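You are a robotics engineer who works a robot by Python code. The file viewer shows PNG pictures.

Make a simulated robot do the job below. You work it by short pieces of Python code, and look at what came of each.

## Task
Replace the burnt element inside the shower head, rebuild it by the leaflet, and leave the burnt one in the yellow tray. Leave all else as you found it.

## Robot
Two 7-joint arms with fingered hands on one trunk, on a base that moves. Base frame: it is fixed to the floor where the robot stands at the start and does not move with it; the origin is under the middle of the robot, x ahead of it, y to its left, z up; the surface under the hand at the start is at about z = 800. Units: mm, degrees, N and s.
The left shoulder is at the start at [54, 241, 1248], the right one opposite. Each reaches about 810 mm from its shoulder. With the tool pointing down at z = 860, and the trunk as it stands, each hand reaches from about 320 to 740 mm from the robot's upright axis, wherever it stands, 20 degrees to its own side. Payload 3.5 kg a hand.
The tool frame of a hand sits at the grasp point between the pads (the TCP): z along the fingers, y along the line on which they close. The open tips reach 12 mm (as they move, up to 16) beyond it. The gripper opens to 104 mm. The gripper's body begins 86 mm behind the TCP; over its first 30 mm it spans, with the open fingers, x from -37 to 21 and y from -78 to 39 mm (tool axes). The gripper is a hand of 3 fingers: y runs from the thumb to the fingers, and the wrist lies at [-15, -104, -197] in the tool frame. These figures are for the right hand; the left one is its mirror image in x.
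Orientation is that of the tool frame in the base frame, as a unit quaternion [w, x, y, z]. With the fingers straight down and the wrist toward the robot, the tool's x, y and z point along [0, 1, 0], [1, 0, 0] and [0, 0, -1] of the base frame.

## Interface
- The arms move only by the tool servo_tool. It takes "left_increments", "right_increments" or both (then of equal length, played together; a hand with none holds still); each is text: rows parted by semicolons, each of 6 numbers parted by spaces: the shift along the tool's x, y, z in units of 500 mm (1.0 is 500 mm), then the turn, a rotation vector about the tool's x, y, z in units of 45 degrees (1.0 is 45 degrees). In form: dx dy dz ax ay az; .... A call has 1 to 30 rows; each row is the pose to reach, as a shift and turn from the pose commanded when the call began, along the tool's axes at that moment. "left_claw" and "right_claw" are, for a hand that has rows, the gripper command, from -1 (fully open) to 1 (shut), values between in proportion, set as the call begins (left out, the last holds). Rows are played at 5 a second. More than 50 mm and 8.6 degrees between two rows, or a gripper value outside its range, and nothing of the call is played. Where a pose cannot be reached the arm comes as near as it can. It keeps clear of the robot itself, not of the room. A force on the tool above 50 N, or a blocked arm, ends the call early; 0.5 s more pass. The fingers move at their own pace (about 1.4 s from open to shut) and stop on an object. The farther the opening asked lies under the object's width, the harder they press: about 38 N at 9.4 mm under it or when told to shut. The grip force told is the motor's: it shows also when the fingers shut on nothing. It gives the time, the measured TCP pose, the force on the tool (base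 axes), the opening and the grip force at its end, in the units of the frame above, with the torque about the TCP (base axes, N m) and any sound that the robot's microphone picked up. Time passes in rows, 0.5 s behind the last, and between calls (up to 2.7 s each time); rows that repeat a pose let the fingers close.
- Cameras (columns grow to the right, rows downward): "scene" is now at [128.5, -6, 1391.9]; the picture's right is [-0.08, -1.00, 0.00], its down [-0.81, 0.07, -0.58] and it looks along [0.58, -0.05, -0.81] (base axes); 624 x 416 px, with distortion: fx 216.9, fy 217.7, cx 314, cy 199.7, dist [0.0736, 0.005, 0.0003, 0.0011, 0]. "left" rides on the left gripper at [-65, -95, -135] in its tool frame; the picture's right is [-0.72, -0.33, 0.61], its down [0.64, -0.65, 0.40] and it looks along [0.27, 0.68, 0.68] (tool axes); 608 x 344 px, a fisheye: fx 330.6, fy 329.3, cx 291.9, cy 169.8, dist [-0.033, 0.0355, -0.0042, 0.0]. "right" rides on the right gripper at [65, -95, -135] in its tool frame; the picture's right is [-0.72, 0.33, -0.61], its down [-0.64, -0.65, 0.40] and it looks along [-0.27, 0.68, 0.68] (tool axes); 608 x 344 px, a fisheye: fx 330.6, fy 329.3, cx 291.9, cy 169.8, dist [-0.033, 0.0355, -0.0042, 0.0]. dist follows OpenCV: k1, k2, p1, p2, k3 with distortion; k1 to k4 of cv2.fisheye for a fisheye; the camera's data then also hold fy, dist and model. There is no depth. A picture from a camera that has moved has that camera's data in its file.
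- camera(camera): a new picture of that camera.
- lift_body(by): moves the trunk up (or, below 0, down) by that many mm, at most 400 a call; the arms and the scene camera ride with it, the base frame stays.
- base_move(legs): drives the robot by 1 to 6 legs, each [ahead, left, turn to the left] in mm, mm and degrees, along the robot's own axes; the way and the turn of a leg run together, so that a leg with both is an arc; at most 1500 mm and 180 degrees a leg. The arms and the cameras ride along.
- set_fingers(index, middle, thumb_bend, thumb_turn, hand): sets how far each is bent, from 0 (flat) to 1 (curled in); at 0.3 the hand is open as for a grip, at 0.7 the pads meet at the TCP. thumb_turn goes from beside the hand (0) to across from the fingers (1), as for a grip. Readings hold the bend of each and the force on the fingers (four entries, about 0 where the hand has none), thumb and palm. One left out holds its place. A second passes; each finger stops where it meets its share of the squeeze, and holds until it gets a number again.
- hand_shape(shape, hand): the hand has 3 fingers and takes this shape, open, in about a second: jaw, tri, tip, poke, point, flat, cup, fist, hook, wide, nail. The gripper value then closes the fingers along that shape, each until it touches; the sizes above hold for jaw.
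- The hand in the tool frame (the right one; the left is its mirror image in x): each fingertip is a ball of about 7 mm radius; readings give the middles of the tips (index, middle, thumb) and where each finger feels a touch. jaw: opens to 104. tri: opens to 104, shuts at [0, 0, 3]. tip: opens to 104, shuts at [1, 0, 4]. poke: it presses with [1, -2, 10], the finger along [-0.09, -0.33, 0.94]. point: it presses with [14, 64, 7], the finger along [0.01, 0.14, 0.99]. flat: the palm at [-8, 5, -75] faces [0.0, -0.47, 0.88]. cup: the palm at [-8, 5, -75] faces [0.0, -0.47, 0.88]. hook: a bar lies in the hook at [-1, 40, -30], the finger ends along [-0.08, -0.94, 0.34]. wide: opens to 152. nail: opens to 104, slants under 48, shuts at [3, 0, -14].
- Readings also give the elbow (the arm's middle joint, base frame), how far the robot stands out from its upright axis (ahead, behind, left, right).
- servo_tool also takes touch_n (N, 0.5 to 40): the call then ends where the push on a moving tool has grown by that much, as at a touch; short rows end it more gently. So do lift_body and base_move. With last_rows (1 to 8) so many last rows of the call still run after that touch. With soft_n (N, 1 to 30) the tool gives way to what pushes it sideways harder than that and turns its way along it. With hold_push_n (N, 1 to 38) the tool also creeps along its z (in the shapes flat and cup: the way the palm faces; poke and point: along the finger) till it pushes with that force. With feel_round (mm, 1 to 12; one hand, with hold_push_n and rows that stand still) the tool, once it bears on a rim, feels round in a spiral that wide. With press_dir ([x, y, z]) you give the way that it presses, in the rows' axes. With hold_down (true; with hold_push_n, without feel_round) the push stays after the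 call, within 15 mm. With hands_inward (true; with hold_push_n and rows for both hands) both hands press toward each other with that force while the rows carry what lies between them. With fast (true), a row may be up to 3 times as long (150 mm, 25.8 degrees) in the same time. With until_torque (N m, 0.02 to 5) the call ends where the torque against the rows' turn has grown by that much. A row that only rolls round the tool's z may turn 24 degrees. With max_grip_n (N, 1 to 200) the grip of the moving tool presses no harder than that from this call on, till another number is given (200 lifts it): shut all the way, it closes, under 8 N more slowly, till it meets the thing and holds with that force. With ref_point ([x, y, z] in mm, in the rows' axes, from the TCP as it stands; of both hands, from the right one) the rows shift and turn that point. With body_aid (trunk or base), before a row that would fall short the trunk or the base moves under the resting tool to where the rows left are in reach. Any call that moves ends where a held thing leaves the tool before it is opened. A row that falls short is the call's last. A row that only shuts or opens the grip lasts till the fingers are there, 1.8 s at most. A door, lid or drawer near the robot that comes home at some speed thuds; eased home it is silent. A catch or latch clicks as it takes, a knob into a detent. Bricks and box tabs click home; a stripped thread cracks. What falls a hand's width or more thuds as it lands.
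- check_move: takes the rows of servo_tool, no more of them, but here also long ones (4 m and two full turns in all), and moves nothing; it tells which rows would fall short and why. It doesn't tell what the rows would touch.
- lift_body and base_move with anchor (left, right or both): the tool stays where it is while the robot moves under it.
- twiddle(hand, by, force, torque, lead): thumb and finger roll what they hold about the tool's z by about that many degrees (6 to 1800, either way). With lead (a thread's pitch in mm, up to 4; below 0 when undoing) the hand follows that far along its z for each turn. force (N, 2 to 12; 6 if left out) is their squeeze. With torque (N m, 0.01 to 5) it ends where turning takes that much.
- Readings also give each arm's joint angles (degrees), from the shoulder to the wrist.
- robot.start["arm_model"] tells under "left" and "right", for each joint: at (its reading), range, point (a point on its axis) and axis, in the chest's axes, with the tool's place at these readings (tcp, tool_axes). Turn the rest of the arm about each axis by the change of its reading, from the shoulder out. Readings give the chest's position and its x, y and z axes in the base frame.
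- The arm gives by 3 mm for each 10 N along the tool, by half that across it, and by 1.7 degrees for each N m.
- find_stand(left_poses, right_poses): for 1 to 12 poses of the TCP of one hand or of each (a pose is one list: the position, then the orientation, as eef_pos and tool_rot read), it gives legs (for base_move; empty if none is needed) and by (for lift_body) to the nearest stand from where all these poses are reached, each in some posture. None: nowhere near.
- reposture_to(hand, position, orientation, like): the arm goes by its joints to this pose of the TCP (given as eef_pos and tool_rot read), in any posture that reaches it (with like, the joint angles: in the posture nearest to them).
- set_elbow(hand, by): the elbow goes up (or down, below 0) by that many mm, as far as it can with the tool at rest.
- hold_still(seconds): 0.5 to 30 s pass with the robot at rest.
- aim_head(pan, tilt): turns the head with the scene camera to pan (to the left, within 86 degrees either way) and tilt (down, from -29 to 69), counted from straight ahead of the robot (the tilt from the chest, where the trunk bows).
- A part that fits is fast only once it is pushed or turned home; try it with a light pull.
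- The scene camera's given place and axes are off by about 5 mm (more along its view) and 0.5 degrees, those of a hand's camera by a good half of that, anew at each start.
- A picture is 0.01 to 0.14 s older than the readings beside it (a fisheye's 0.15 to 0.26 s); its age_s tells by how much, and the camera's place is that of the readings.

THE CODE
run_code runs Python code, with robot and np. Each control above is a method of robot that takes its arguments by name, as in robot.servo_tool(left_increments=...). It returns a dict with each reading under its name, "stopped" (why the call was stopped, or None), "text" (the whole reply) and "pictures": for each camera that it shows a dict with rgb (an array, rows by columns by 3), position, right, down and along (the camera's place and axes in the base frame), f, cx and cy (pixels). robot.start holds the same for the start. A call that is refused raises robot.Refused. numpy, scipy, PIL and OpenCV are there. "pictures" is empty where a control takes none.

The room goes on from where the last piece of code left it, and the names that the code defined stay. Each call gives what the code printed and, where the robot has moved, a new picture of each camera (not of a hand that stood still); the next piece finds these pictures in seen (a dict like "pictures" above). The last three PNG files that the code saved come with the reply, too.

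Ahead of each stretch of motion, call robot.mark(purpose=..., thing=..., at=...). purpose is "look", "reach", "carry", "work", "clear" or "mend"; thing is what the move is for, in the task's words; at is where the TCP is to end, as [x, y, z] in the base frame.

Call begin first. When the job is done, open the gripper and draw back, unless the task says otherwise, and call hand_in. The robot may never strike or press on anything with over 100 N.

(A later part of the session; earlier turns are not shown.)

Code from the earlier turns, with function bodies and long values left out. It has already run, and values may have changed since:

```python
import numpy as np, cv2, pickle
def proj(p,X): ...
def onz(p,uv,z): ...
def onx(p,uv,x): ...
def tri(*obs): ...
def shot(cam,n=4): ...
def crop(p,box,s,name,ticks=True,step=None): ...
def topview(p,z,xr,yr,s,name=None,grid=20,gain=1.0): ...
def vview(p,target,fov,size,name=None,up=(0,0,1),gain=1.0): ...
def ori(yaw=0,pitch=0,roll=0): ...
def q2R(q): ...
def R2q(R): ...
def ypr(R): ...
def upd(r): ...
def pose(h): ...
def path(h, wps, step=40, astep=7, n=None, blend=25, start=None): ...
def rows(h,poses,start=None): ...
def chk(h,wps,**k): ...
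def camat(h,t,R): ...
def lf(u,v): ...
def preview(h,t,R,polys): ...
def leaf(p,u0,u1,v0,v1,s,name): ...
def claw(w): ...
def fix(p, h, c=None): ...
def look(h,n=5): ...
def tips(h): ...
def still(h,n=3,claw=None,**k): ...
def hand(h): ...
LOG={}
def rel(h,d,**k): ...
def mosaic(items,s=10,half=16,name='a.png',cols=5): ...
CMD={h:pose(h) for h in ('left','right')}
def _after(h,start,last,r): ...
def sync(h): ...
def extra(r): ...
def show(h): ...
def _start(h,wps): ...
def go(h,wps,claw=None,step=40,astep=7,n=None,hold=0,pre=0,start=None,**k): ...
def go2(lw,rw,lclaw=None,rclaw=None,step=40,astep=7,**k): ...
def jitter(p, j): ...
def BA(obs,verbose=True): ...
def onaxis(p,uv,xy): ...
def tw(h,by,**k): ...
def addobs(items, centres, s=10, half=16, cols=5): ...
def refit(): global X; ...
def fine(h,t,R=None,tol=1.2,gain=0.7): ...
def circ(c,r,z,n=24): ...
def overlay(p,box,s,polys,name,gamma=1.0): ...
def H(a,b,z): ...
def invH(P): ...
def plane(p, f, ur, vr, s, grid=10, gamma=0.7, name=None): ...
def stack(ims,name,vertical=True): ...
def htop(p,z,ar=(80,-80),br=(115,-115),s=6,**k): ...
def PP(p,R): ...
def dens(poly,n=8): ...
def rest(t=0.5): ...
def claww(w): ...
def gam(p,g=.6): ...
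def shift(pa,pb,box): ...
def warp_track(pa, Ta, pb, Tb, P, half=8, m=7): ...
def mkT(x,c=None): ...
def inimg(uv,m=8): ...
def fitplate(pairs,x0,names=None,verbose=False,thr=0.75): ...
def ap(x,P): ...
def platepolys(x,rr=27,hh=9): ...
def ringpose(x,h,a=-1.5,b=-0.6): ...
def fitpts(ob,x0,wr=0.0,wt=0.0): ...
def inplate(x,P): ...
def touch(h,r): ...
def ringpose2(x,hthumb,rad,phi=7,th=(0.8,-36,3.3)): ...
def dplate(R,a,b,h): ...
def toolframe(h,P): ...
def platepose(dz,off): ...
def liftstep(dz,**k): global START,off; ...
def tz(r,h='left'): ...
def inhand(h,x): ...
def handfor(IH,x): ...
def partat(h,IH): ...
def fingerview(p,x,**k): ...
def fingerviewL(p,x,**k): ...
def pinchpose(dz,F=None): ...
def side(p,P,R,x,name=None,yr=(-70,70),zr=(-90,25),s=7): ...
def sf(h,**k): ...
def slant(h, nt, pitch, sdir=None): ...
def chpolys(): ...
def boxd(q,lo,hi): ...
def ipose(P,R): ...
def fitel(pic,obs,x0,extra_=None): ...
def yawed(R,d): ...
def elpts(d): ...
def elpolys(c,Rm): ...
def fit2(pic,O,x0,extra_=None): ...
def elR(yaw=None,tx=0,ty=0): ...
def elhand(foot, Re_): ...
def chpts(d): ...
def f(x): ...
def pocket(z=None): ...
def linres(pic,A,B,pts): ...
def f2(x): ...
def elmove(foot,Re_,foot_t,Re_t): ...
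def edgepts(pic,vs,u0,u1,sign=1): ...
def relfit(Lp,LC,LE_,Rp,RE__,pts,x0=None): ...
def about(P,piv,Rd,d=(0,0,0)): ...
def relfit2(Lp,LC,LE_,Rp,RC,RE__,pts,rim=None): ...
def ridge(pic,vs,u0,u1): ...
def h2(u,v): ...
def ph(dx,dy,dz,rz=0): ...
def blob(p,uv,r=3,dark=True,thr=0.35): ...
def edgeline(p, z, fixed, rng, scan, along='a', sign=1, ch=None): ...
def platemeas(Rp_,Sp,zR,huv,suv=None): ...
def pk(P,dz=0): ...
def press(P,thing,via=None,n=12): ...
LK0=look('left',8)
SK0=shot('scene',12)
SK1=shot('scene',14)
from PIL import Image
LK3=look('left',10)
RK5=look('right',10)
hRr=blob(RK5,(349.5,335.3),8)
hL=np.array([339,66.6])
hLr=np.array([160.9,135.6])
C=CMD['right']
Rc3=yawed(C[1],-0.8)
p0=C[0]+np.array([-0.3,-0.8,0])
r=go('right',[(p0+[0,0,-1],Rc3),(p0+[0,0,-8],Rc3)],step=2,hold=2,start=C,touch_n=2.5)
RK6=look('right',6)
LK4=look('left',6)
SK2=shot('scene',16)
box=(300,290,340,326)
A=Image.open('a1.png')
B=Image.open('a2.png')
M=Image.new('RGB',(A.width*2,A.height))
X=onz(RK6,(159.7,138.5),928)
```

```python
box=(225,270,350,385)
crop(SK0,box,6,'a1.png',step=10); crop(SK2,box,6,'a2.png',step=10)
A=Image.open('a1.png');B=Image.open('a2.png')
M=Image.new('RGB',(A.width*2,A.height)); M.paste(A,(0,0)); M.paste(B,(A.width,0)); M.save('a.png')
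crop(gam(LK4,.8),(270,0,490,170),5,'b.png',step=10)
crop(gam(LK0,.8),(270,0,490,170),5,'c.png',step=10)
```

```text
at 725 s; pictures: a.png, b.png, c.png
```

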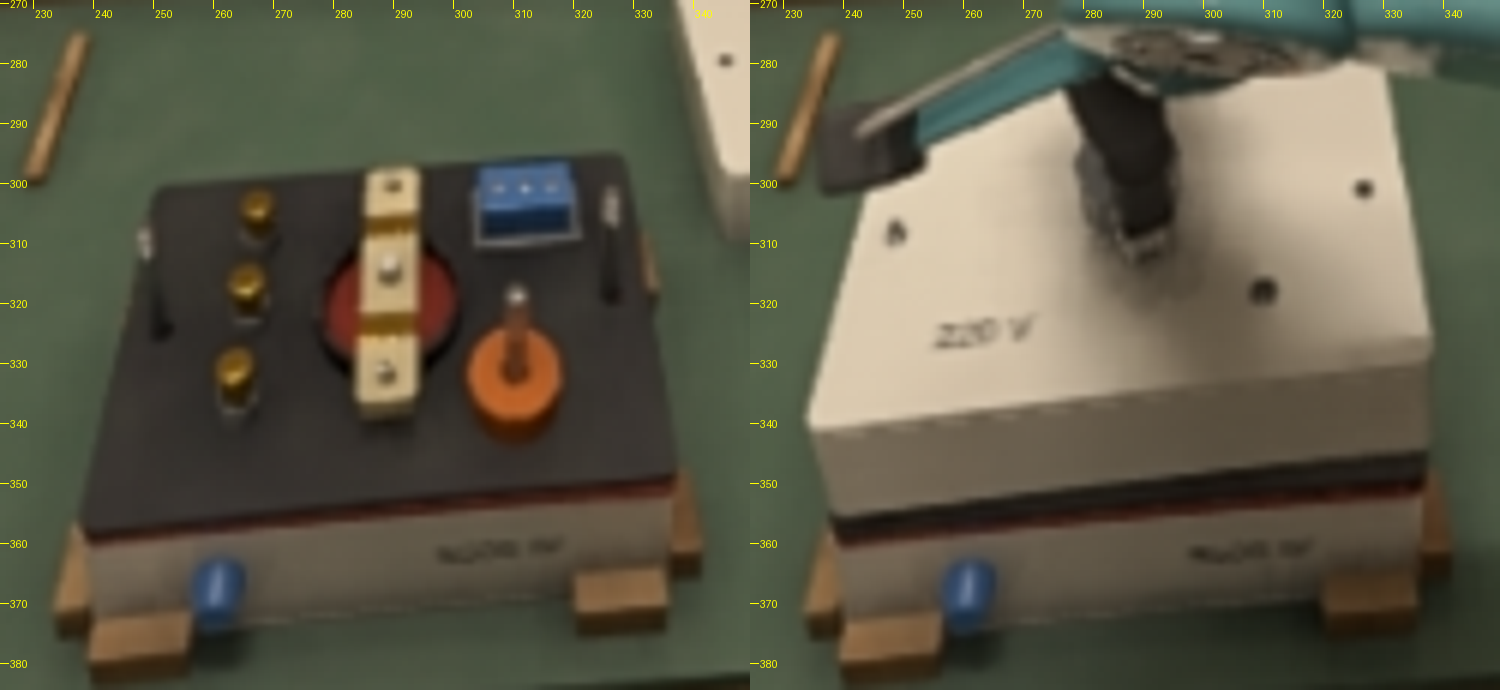

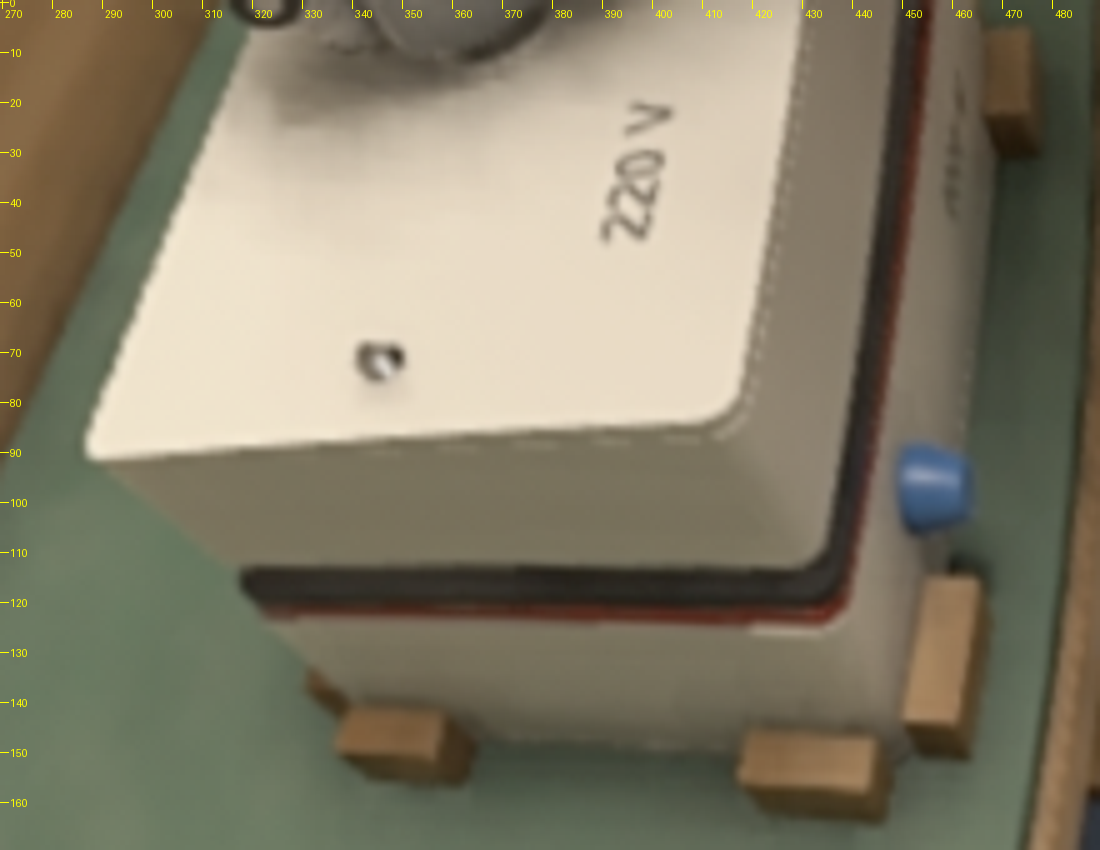

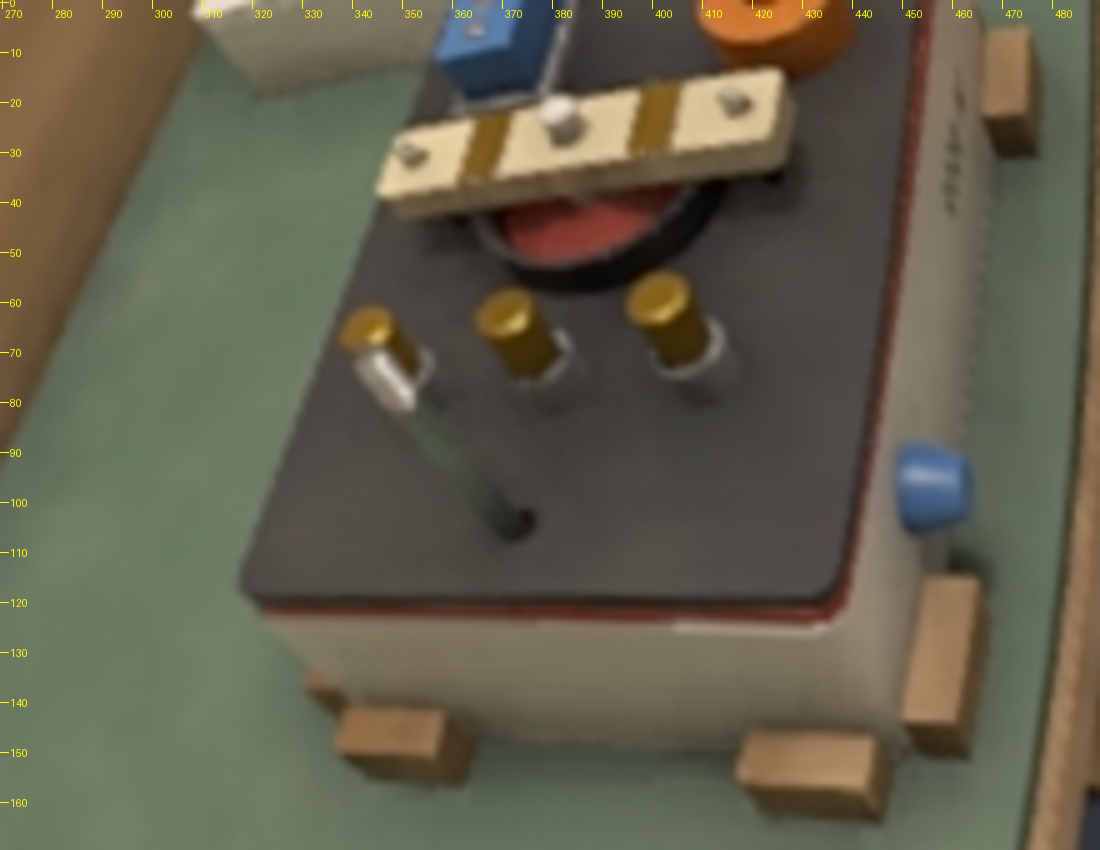

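```python
def el(tag,*a,**k):
    kk,s=edgeline(*a,**k); print(tag,'slope deg %.2f off %.2f sd %.2f'%(np.degrees(kk[0]),kk[1],s))
A_=np.arange(-50,50,4.)
el('scene cover R',SK2,929,None,A_,(-110,-92),'a',1)
el('scene cover L',SK2,923,None,np.arange(-52,8,3.),(92,112),'a',-1)
el('scene1 cover R',SK1,932.5,None,A_,(-110,-92),'a',1)
el('scene1 cover L',SK1,932.5,None,np.arange(-52,0,3.),(92,112),'a',-1)
el('scene plate R',SK0,872,None,np.r_[np.arange(20,55,3.)],(-108,-94),'a',-1)
el('scene plate L',SK0,872,None,np.r_[np.arange(-52,15,3.)],(94,112),'a',1)
el('left cover Ltop',LK4,922.5,None,A_,(92,112),'a',-1)
el('left cover Lbot',LK4,882.5,None,A_,(92,110),'a',-1)
el('left plate/gasket',LK4,868,None,np.arange(-30,50,4.),(96,112),'a',1,ch=1)
el('left cover back',LK4,925,None,np.arange(0,90,4.),(56,76),'b',-1)
el('left plate back',LK0,872,None,np.arange(-60,90,4.),(56,76),'b',1)
el('left cover front top',LK4,925,None,np.arange(-20,90,4.),(-76,-56),'b',1)
el('left cover front bot',LK4,885,None,np.arange(-50,90,4.),(-72,-56),'b',1)
el('left gasket front',LK4,868,None,np.arange(-50,90,4.),(-74,-60),'b',-1,ch=1)
el('right cover L',RK6,927.5,None,A_,(92,112),'a',-1)
el('right cover R',RK6,932.5,None,np.arange(5,30,2.),(-112,-92),'a',1)
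```

```text
scene cover R slope deg 0.19 off -98.42 sd 0.26
scene cover L slope deg 0.53 off 99.88 sd 0.20
scene1 cover R slope deg 0.53 off -96.92 sd 0.24
scene1 cover L slope deg 0.43 off 101.83 sd 0.21
scene plate R slope deg 1.73 off -98.63 sd 0.15
scene plate L slope deg -0.11 off 99.39 sd 0.31
left cover Ltop slope deg -0.26 off 101.22 sd 0.23
left cover Lbot slope deg -0.19 off 100.51 sd 0.26
left plate/gasket slope deg 0.54 off 100.25 sd 0.26
left cover back slope deg -3.25 off 67.07 sd 0.52
left plate back slope deg -0.19 off 64.59 sd 1.80
left cover front top slope deg 4.97 off -71.92 sd 2.81
left cover front bot slope deg -0.45 off -66.47 sd 2.19
left gasket front slope deg -0.66 off -64.01 sd 0.13
right cover L slope deg 0.12 off 97.56 sd 0.04
right cover R slope deg 5.87 off -104.24 sd 2.00
at 725 s; pictures: none, as the robot has not moved
```

```python
C=CMD['right']; print(C[0],pose('right')[0])
p1=C[0]+np.array([1.3,0.9,0.3])
r=go('right',[(p1,C[1]),(p1+[0,0,-0.2],C[1]),(p1+[0,0,-3],C[1])],step=1.5,hold=2,start=C,touch_n=2.5)
RK7=look('right',6); LK5=look('left',6); SK3=shot('scene',12)
crop(gam(LK5,.8),(320,50,370,90),12,'a1.png',step=5)
crop(gam(RK7,.6),(140,118,182,152),14,'a2.png',step=5)
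A=Image.open('a1.png');B=Image.open('a2.png')
M=Image.new('RGB',(A.width+B.width,A.height)); M.paste(A,(0,0)); M.paste(B,(A.width,0)); M.save('a.png')
crop(gam(SK3,.9),(300,290,340,326),14,'b.png',step=5)
crop(gam(RK7,.6),(270,315,370,344),12,'c.png',step=5)
```

```text
[532.97   9.37 947.92] [533.7   8.7 947.9]
right p [535.   11.  945.6] ypr [ 8.44  0.07 -0.09] F [-1.0, -0.8, -3.1] T [-0.02, 0.05, 0.05] w 24.9 g 24.5 | t 726.6
at 727 s; pictures: scene, a.png, b.png, c.png
```

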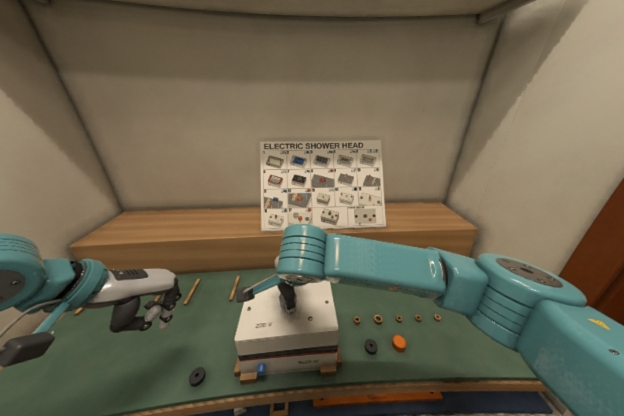

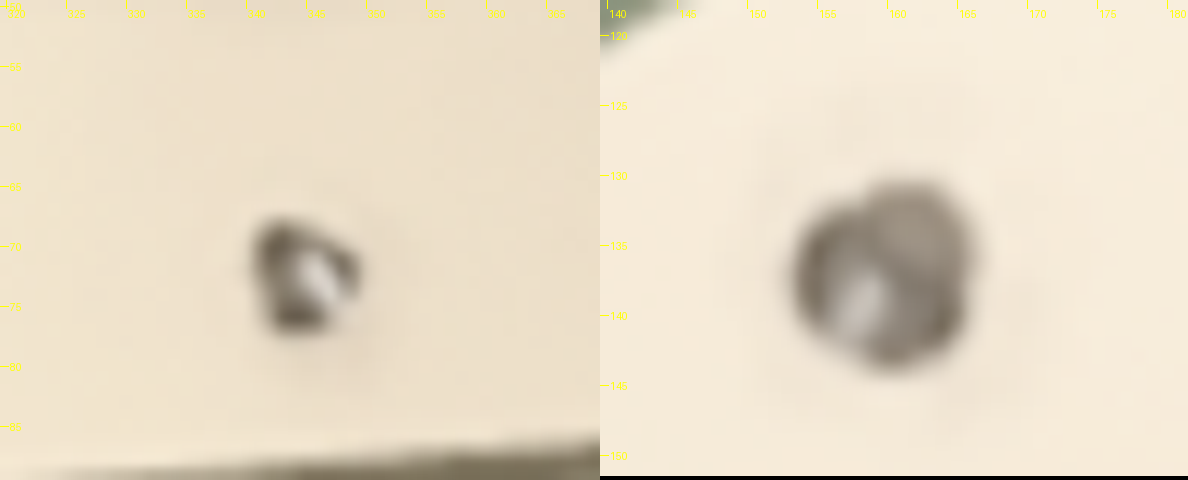

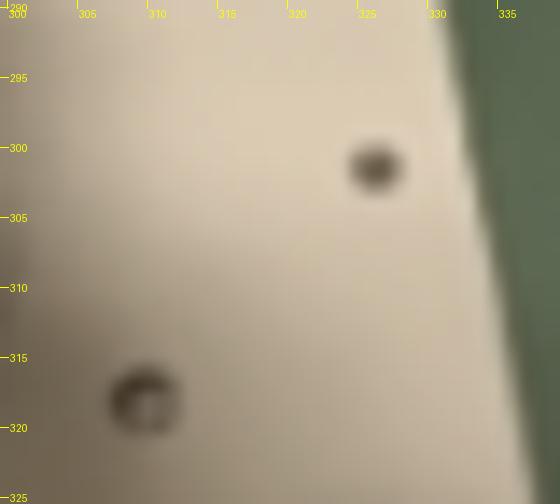

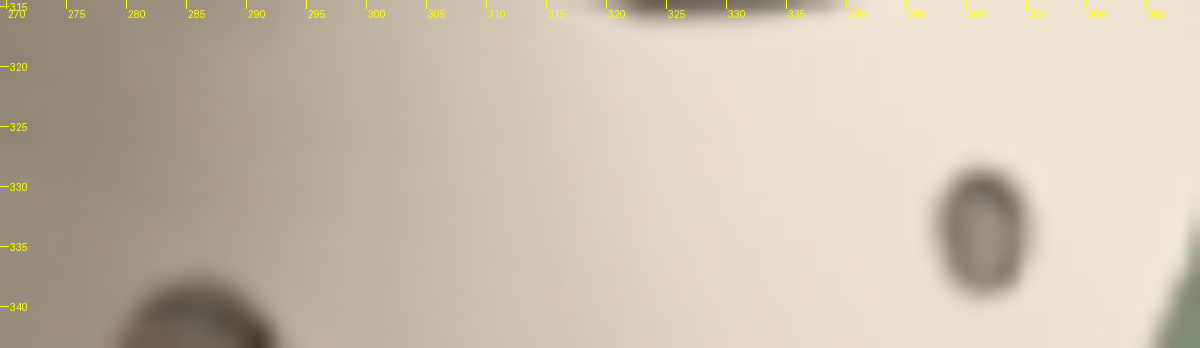

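```python
C=CMD['right']
p2=np.array([C[0][0]-0.3,C[0][1]-0.5,931.5])
r=go('right',[(np.array([p2[0],p2[1],942.]),C[1]),(p2,C[1])],step=3,hold=2,start=C,touch_n=3.5)
RK8=look('right',6); LK6=look('left',6); SK4=shot('scene',12)
crop(gam(LK6,.8),(270,0,490,170),5,'a.png',step=10)
crop(SK4,(225,270,350,385),7,'b.png',step=10)
Image.fromarray(RK8['rgb']).resize((1216,688)).save('c.png')
```

```text
right p [535.7   8.6 934.6] ypr [ 8.44  0.16 -0.01] F [-0.4, -1.2, -1.8] T [0.03, -0.02, -0.01] w 24.9 g 25.1 | t 728.4
   >> stopped in row 6 (right hand): the force on the tool changed by as much as was asked; the commanded pose now lies on the row's line, as far along as the tool got
at 728 s; pictures: scene, right, a.png, b.png, c.png
```

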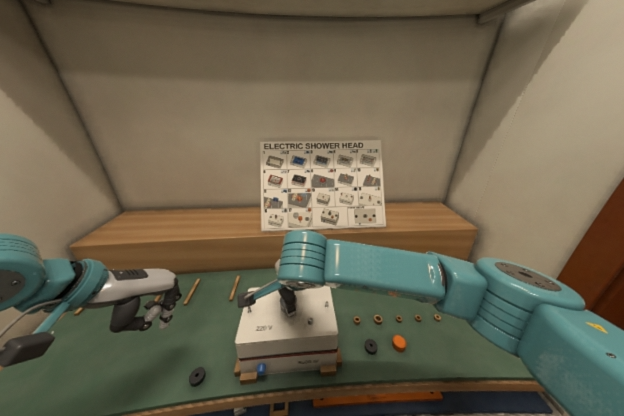

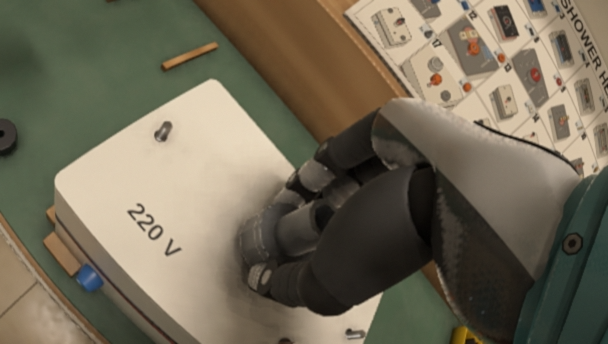

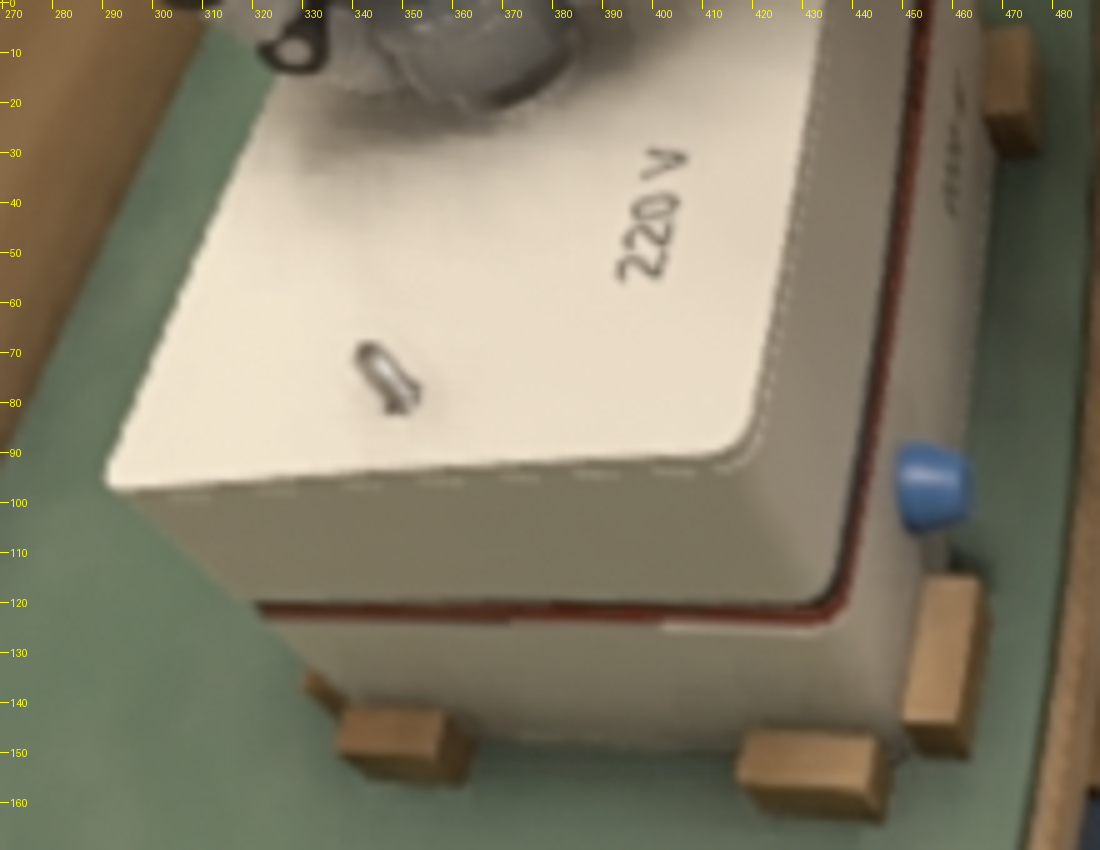

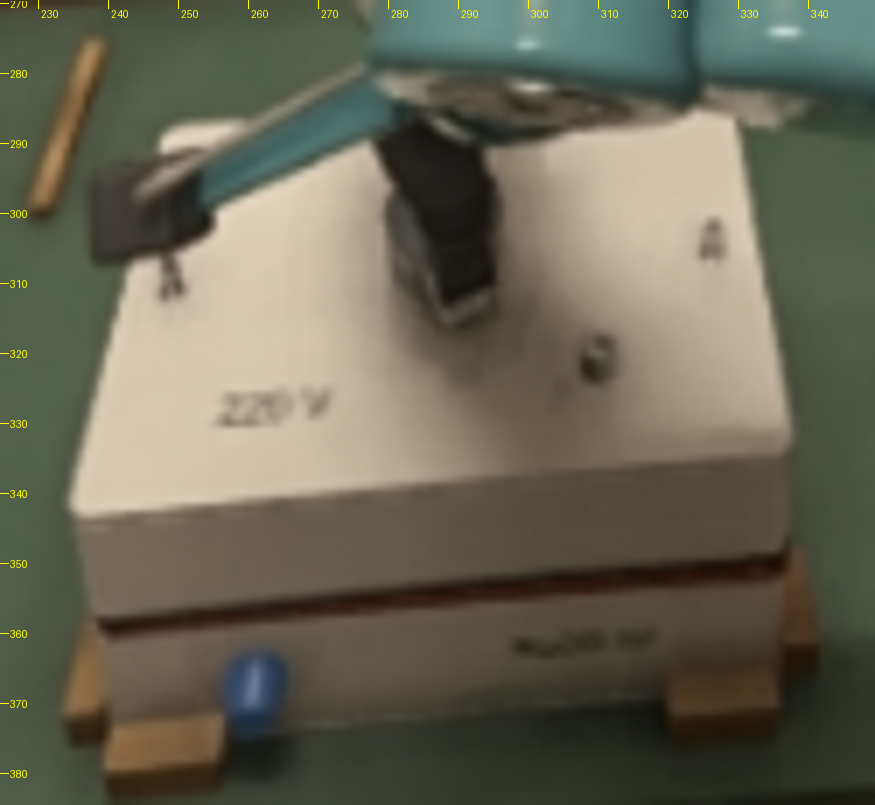

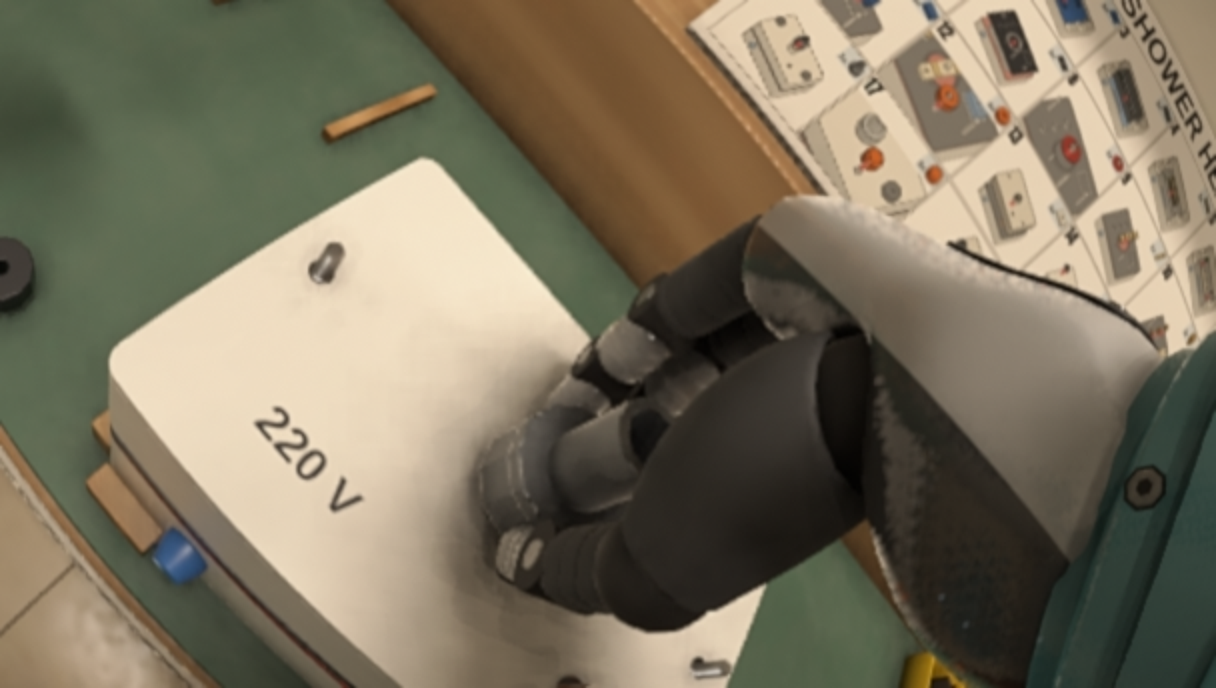

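```python
robot.mark(purpose='work',thing='cover of the shower head',at=[535,9,933])
P=pose('right')
r=go('right',[(P[0]+[-0.3,0.5,-3.5],P[1])],step=1.2,hold=2,start=P,touch_n=7)
RK9=look('right',6); LK7=look('left',6); SK5=shot('scene',12)
crop(gam(LK7,.8),(270,0,490,170),5,'a.png',step=10)
crop(SK5,(225,270,350,385),7,'b.png',step=10)
Image.fromarray(RK9['rgb']).resize((1216,688)).save('c.png')
print({k:(v if not isinstance(v,tuple) else (v[0],ypr(v[1]))) for k,v in LOG.items() if 'nut' in k or 'knob' in k})
```

```text
right p [535.9   8.5 934.1] ypr [ 8.35  0.32 -0.02] F [-0.8, -3.0, 3.0] T [0.0, -0.02, -0.04] w 25.0 g 25.0 | t 729.7
{'knob_grip': (array([493.2, -33.1, 927.3]), array([-5.11,  0.07,  0.25])), 'knob_tips': [[5.6, 17.6, 3.7], [-11.1, 19.0, 3.6], [0.1, -15.9, 1.7]], 'knob_put': (array([ 495.1, -238.8,  823.8]), array([-0.  , -0.08, -0.24])), 'nutR_start': (array([527. , -75.8, 930. ]), array([15.11, -0.09, -0.07])), 'nutR_off': (array([530.1, -75.6, 938.7]), array([105.87,   1.05,   0.08])), 'nutR_put': (array([ 495.4, -174.9,  825.6]), array([ 9.98, -0.06,  0.25])), 'nutL_start': (array([537.2,  94. , 928.1]), array([-65.18,   0.11,  -0.02])), 'nutL_off': (array([536.8,  94.7, 939.6]), array([54.94,  0.28, -0.51])), 'nutL_put': (array([482.5, 194.3, 827.2]), array([-9.98,  0.09, -0.07]))}
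at 730 s; pictures: scene, a.png, b.png, c.png
```

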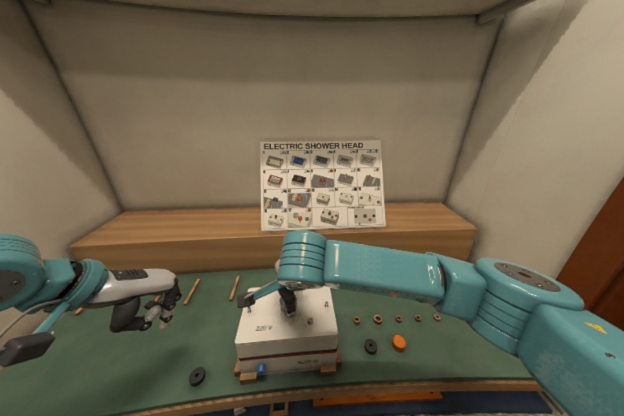

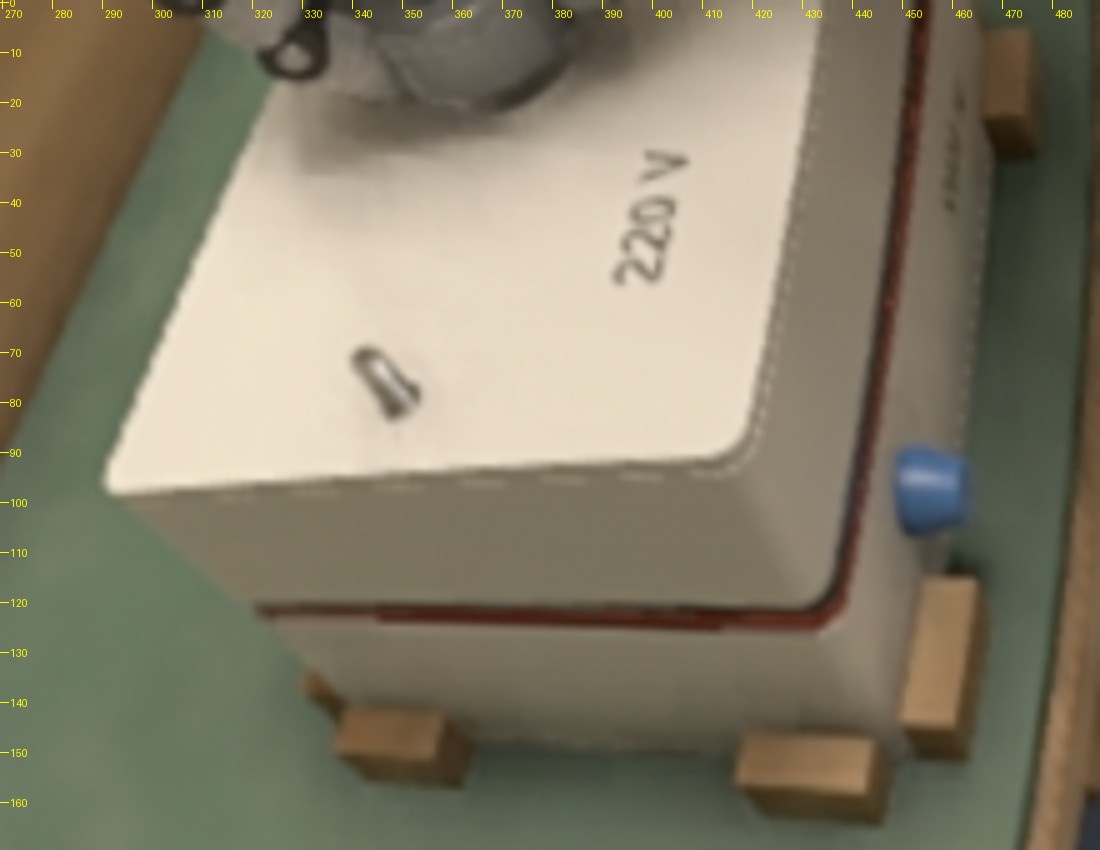

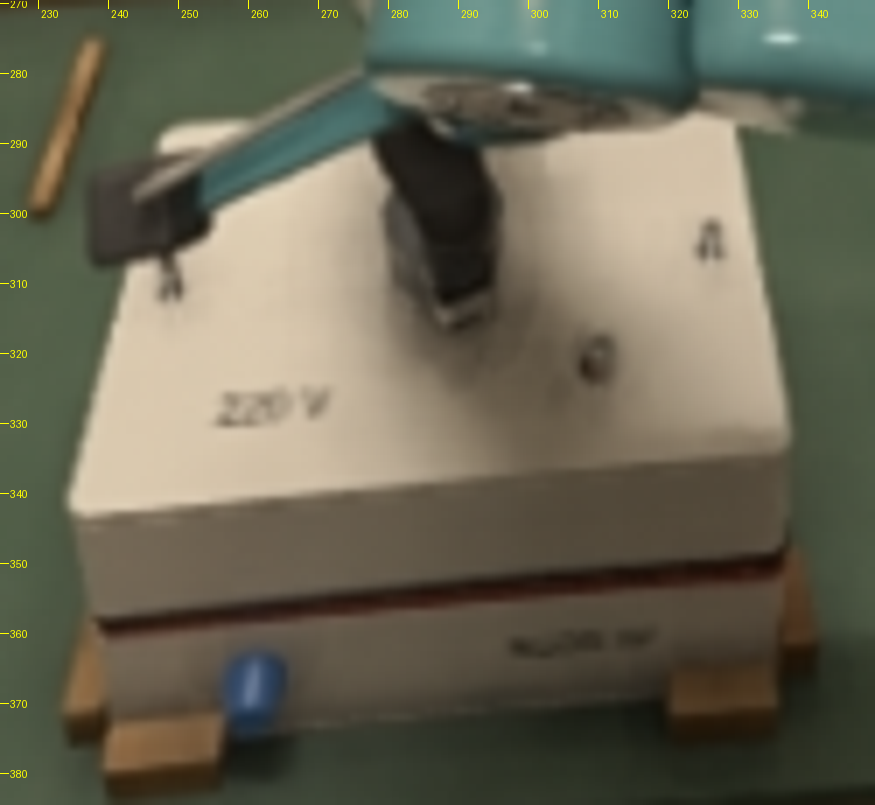

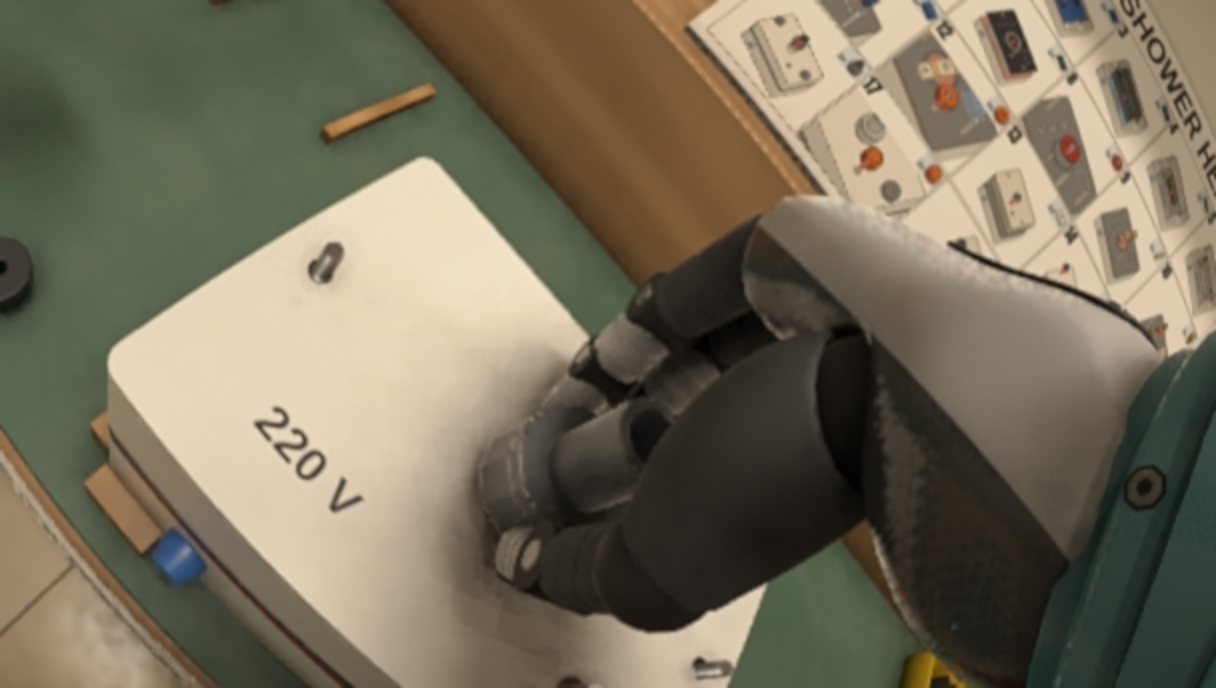

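```python
crop(gam(SK5,.7),(355,325,415,365),14,'a.png',step=5)
crop(gam(LK7,.6),(395,210,450,260),14,'b.png',step=5)
crop(gam(SK5,.7),(180,358,215,393),14,'c.png',step=5)
for nm,P in (('nutR',LOG['nutR_put'][0]),('nutL',LOG['nutL_put'][0]),('knob',LOG['knob_put'][0])):
    print(nm,proj(SK5,[P[0],P[1],828]),proj(LK7,[P[0],P[1],828]))
```

```text
nutR [371.97 342.19] [446.   -31.15]
nutL [197.68 371.39] [419.27 230.54]
knob [399.45 340.08] [447.08 -52.75]
at 730 s; pictures: a.png, b.png, c.png
```

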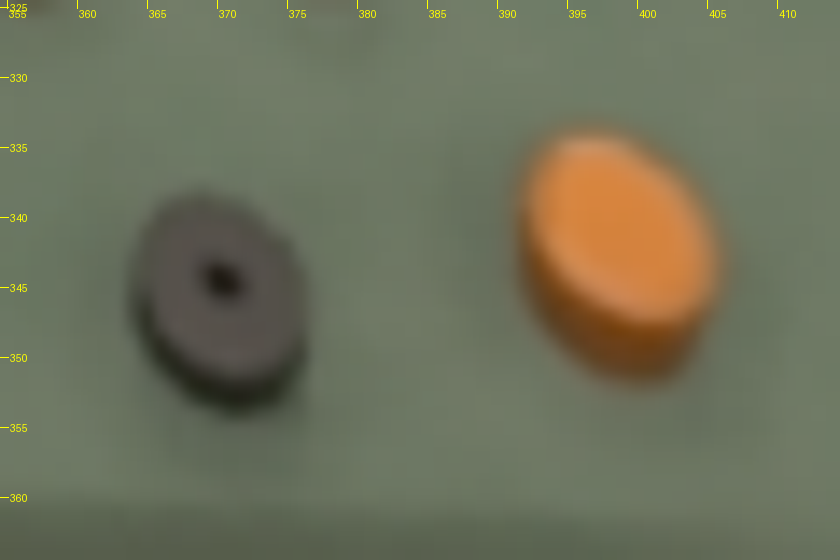

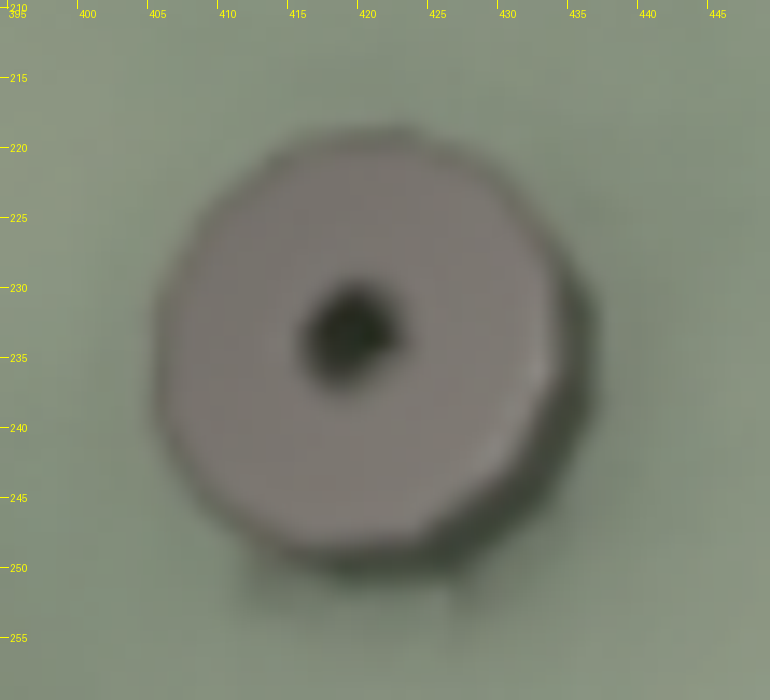

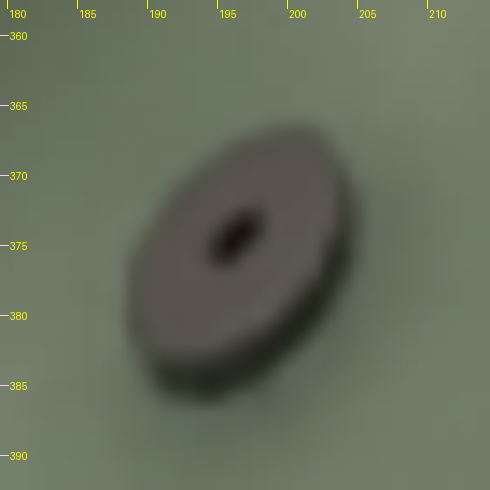

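```python
print('nutL',tri((LK7,(419.6,233.6)),(SK5,(196.3,374.4))), onz(LK7,(419.6,233.6),828),onz(SK5,(196.3,374.4),828))
print('nutR',onz(SK5,(370.4,344.4),828),'knob',onz(SK5,(398.7,340.8),830))
robot.mark(purpose='clear',thing='cover of the shower head',at=[530,-30,995])
P=pose('right')
r=go('right',[(P[0]+[0,0,1.5],P[1])],claw=claw(62),hold=3,start=P)
hand('right')
robot.mark(purpose='reach',thing='right thumb nut',at=[495,-175,880])
Rn=ori(10,0,0)
r=go('right',[(np.array([535.5,8.5,975.]),P[1]),(np.array([532,-8,995.]),P[1]),(np.array([515,-100,975.]),Rn),(np.array([500,-165,935.]),Rn),(np.array([495.5,-175,885.]),Rn)],start=pose('right'),step=35)
r=upd(robot.hand_shape(shape='tip',hand='right')); hand('right'); show('right')
```

```text
nutL (array([481.74, 196.54, 823.49]), array([1.38, 1.38])) [481.48 196.91 828.  ] [477.64 194.92 828.  ]
nutR [ 491.16 -169.69  828.  ] knob [ 492.52 -235.47  830.  ]
right p [534.5  11.3 932.2] ypr [ 8.44  0.07 -0.09] F [-0.2, 0.0, 0.7] T [0.01, -0.01, -0.01] w 60.1 g 0.0 | t 731.0
   tips [[5.7, 38.3, 3.7], [-11.3, 36.6, 3.7], [-0.2, -39.1, 2.5]] ff [0.1, 0.1, 0.0, 0.0, 0.0, 0.0]
right p [ 495.2 -177.4  884.7] ypr [10.23 -0.25 -0.06] F [0.3, -0.5, 0.2] T [0.01, -0.03, 0.01] w 61.1 g 0.1 | t 733.5
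   tips [[0.3, 54.4, 3.8], [-9.3, -2.8, -44.7], [0.5, -59.1, 1.7]] ff [0.0, 0.0, 0.0, 0.0, 0.0, 0.0]
right p [ 495.3 -177.   885.2] ypr [10.23 -0.25 -0.06] F [0.6, -0.7, 0.1] T [0.02, 0.02, -0.01] w 94.5 g 0.0 | t 734.4
at 735 s; pictures: scene, right
```

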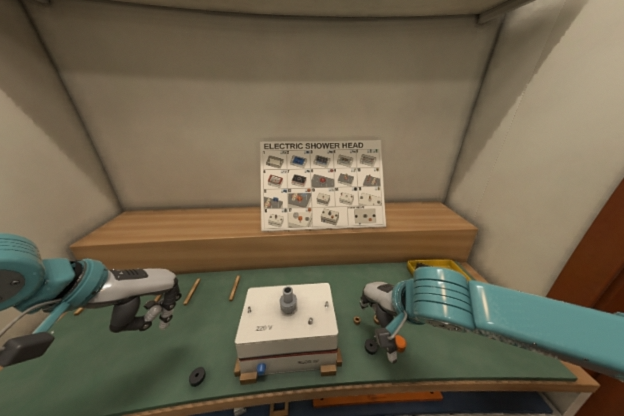

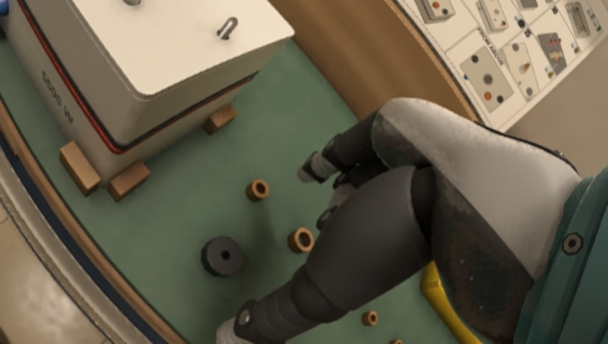

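```python
RN0=look('right',8); SN0=shot('scene',16); LN0=look('left',8)
crop(gam(RN0,.6),(190,225,255,290),12,'a.png',step=5)
crop(gam(RN0,.8),(20,0,310,200),4.5,'b.png',step=20)
crop(SN0,(225,270,350,385),8,'c.png',step=10)
hb=blob(RN0,(226,255),5); print(hb,[onz(RN0,hb,z) for z in (824,826,828)], tri((RN0,hb),(SK5,(370.4,344.4))))
```

```text
[225.37 254.79] [array([ 496.57, -175.07,  824.  ]), array([ 495.51, -174.61,  826.  ]), array([ 494.46, -174.15,  828.  ])] (array([ 520.73, -185.32,  778.51]), array([0.21, 0.21]))
at 748 s; pictures: a.png, b.png, c.png
```

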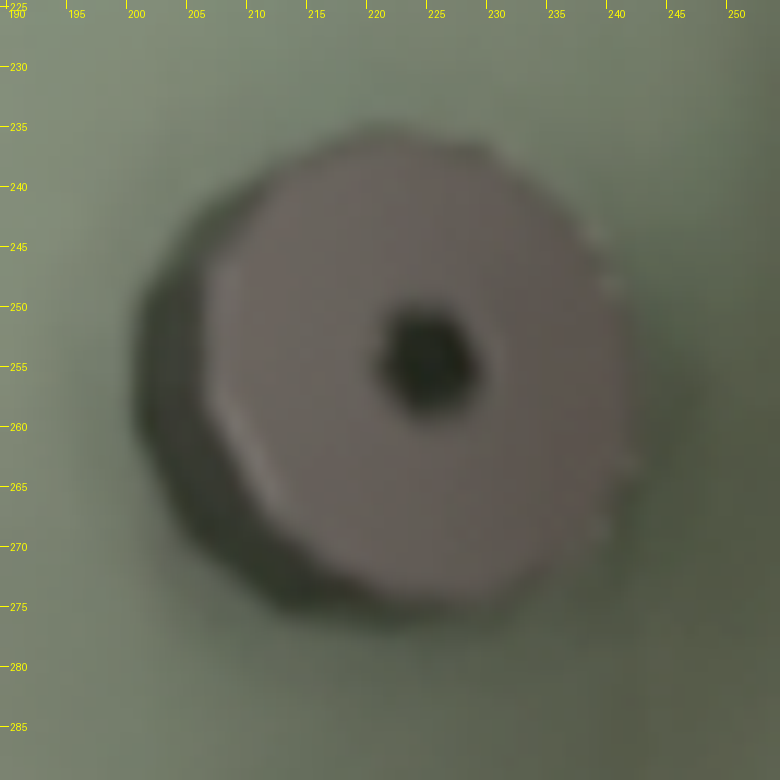

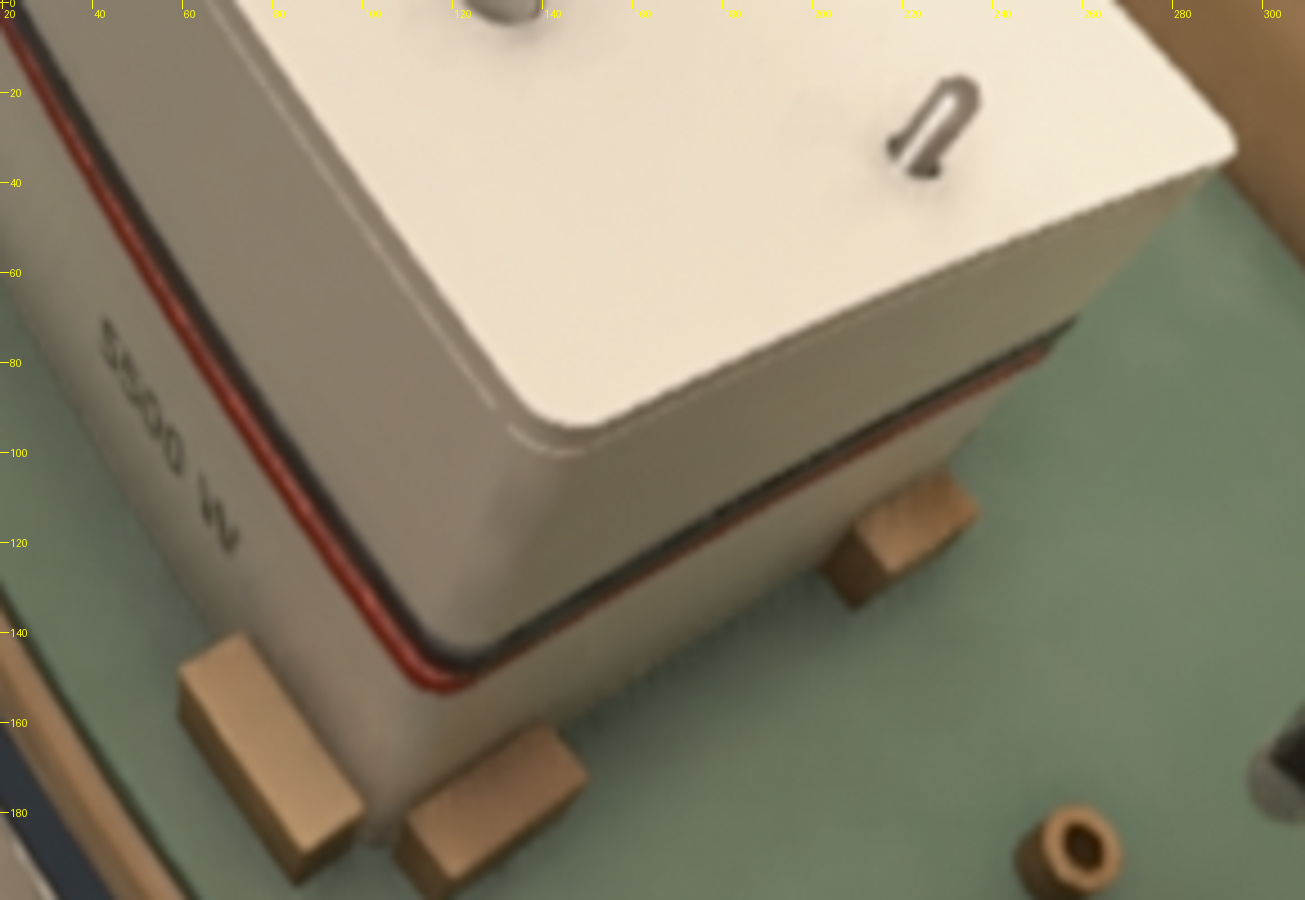

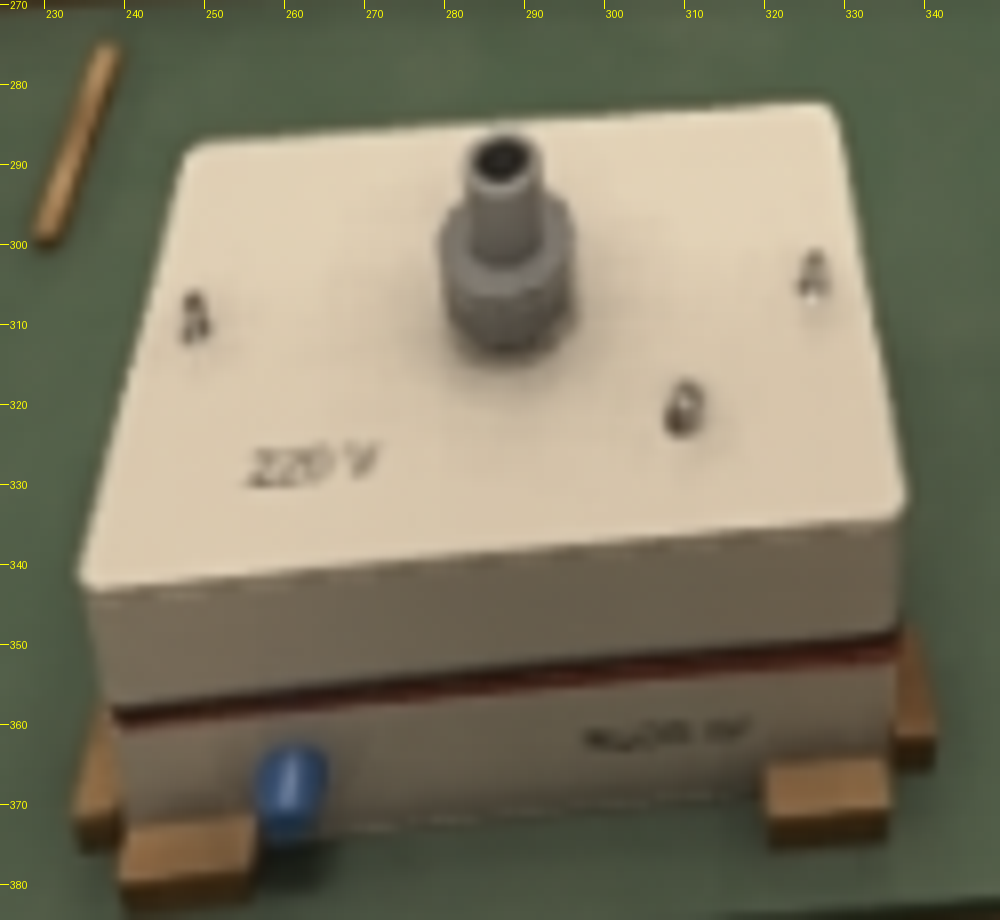

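```python
robot.mark(purpose='reach',thing='right thumb nut',at=[495,-174.4,825.6])
sync('right')
r=go('right',[(np.array([495,-174.2,848.]),Rn),(np.array([495,-174.2,832.]),Rn),(np.array([495,-174.2,825.8]),Rn)],claw=claw(40),step=12,hold=2,start=pose('right'))
hand('right'); print(tips('right'))
RN1=look('right',6)
crop(gam(RN1,.6),(200,170,340,310),6,'a.png',step=10)
hb=blob(RN1,proj(RN1,[495,-174.4,827]),8); print(hb,[onz(RN1,hb,z) for z in (824,826,828)], tri((RN0,(225.4,254.8)),(RN1,hb)))
```

```text
right p [ 494.9 -172.7  825.6] ypr [ 9.66 -0.07  0.09] F [-0.5, 0.8, -0.2] T [-0.01, -0.01, 0.01] w 39.0 g 0.1 | t 750.1
   tips [[-0.1, 27.3, 4.3], [-9.3, -3.5, -48.5], [-0.3, -27.2, 2.7]] ff [0.0, 0.1, 0.1, 0.0, 0.1, 0.0]
[[ 521.82 -168.21  821.26]
 [ 493.08 -182.52  874.09]
 [ 468.13 -177.55  822.93]]
[284.79 238.99] [array([ 497.94, -176.63,  824.  ]), array([ 496.41, -175.87,  826.  ]), array([ 494.88, -175.12,  828.  ])] (array([ 492.64, -173.69,  831.17]), array([0.29, 0.29]))
at 750 s; pictures: scene, right, a.png
```

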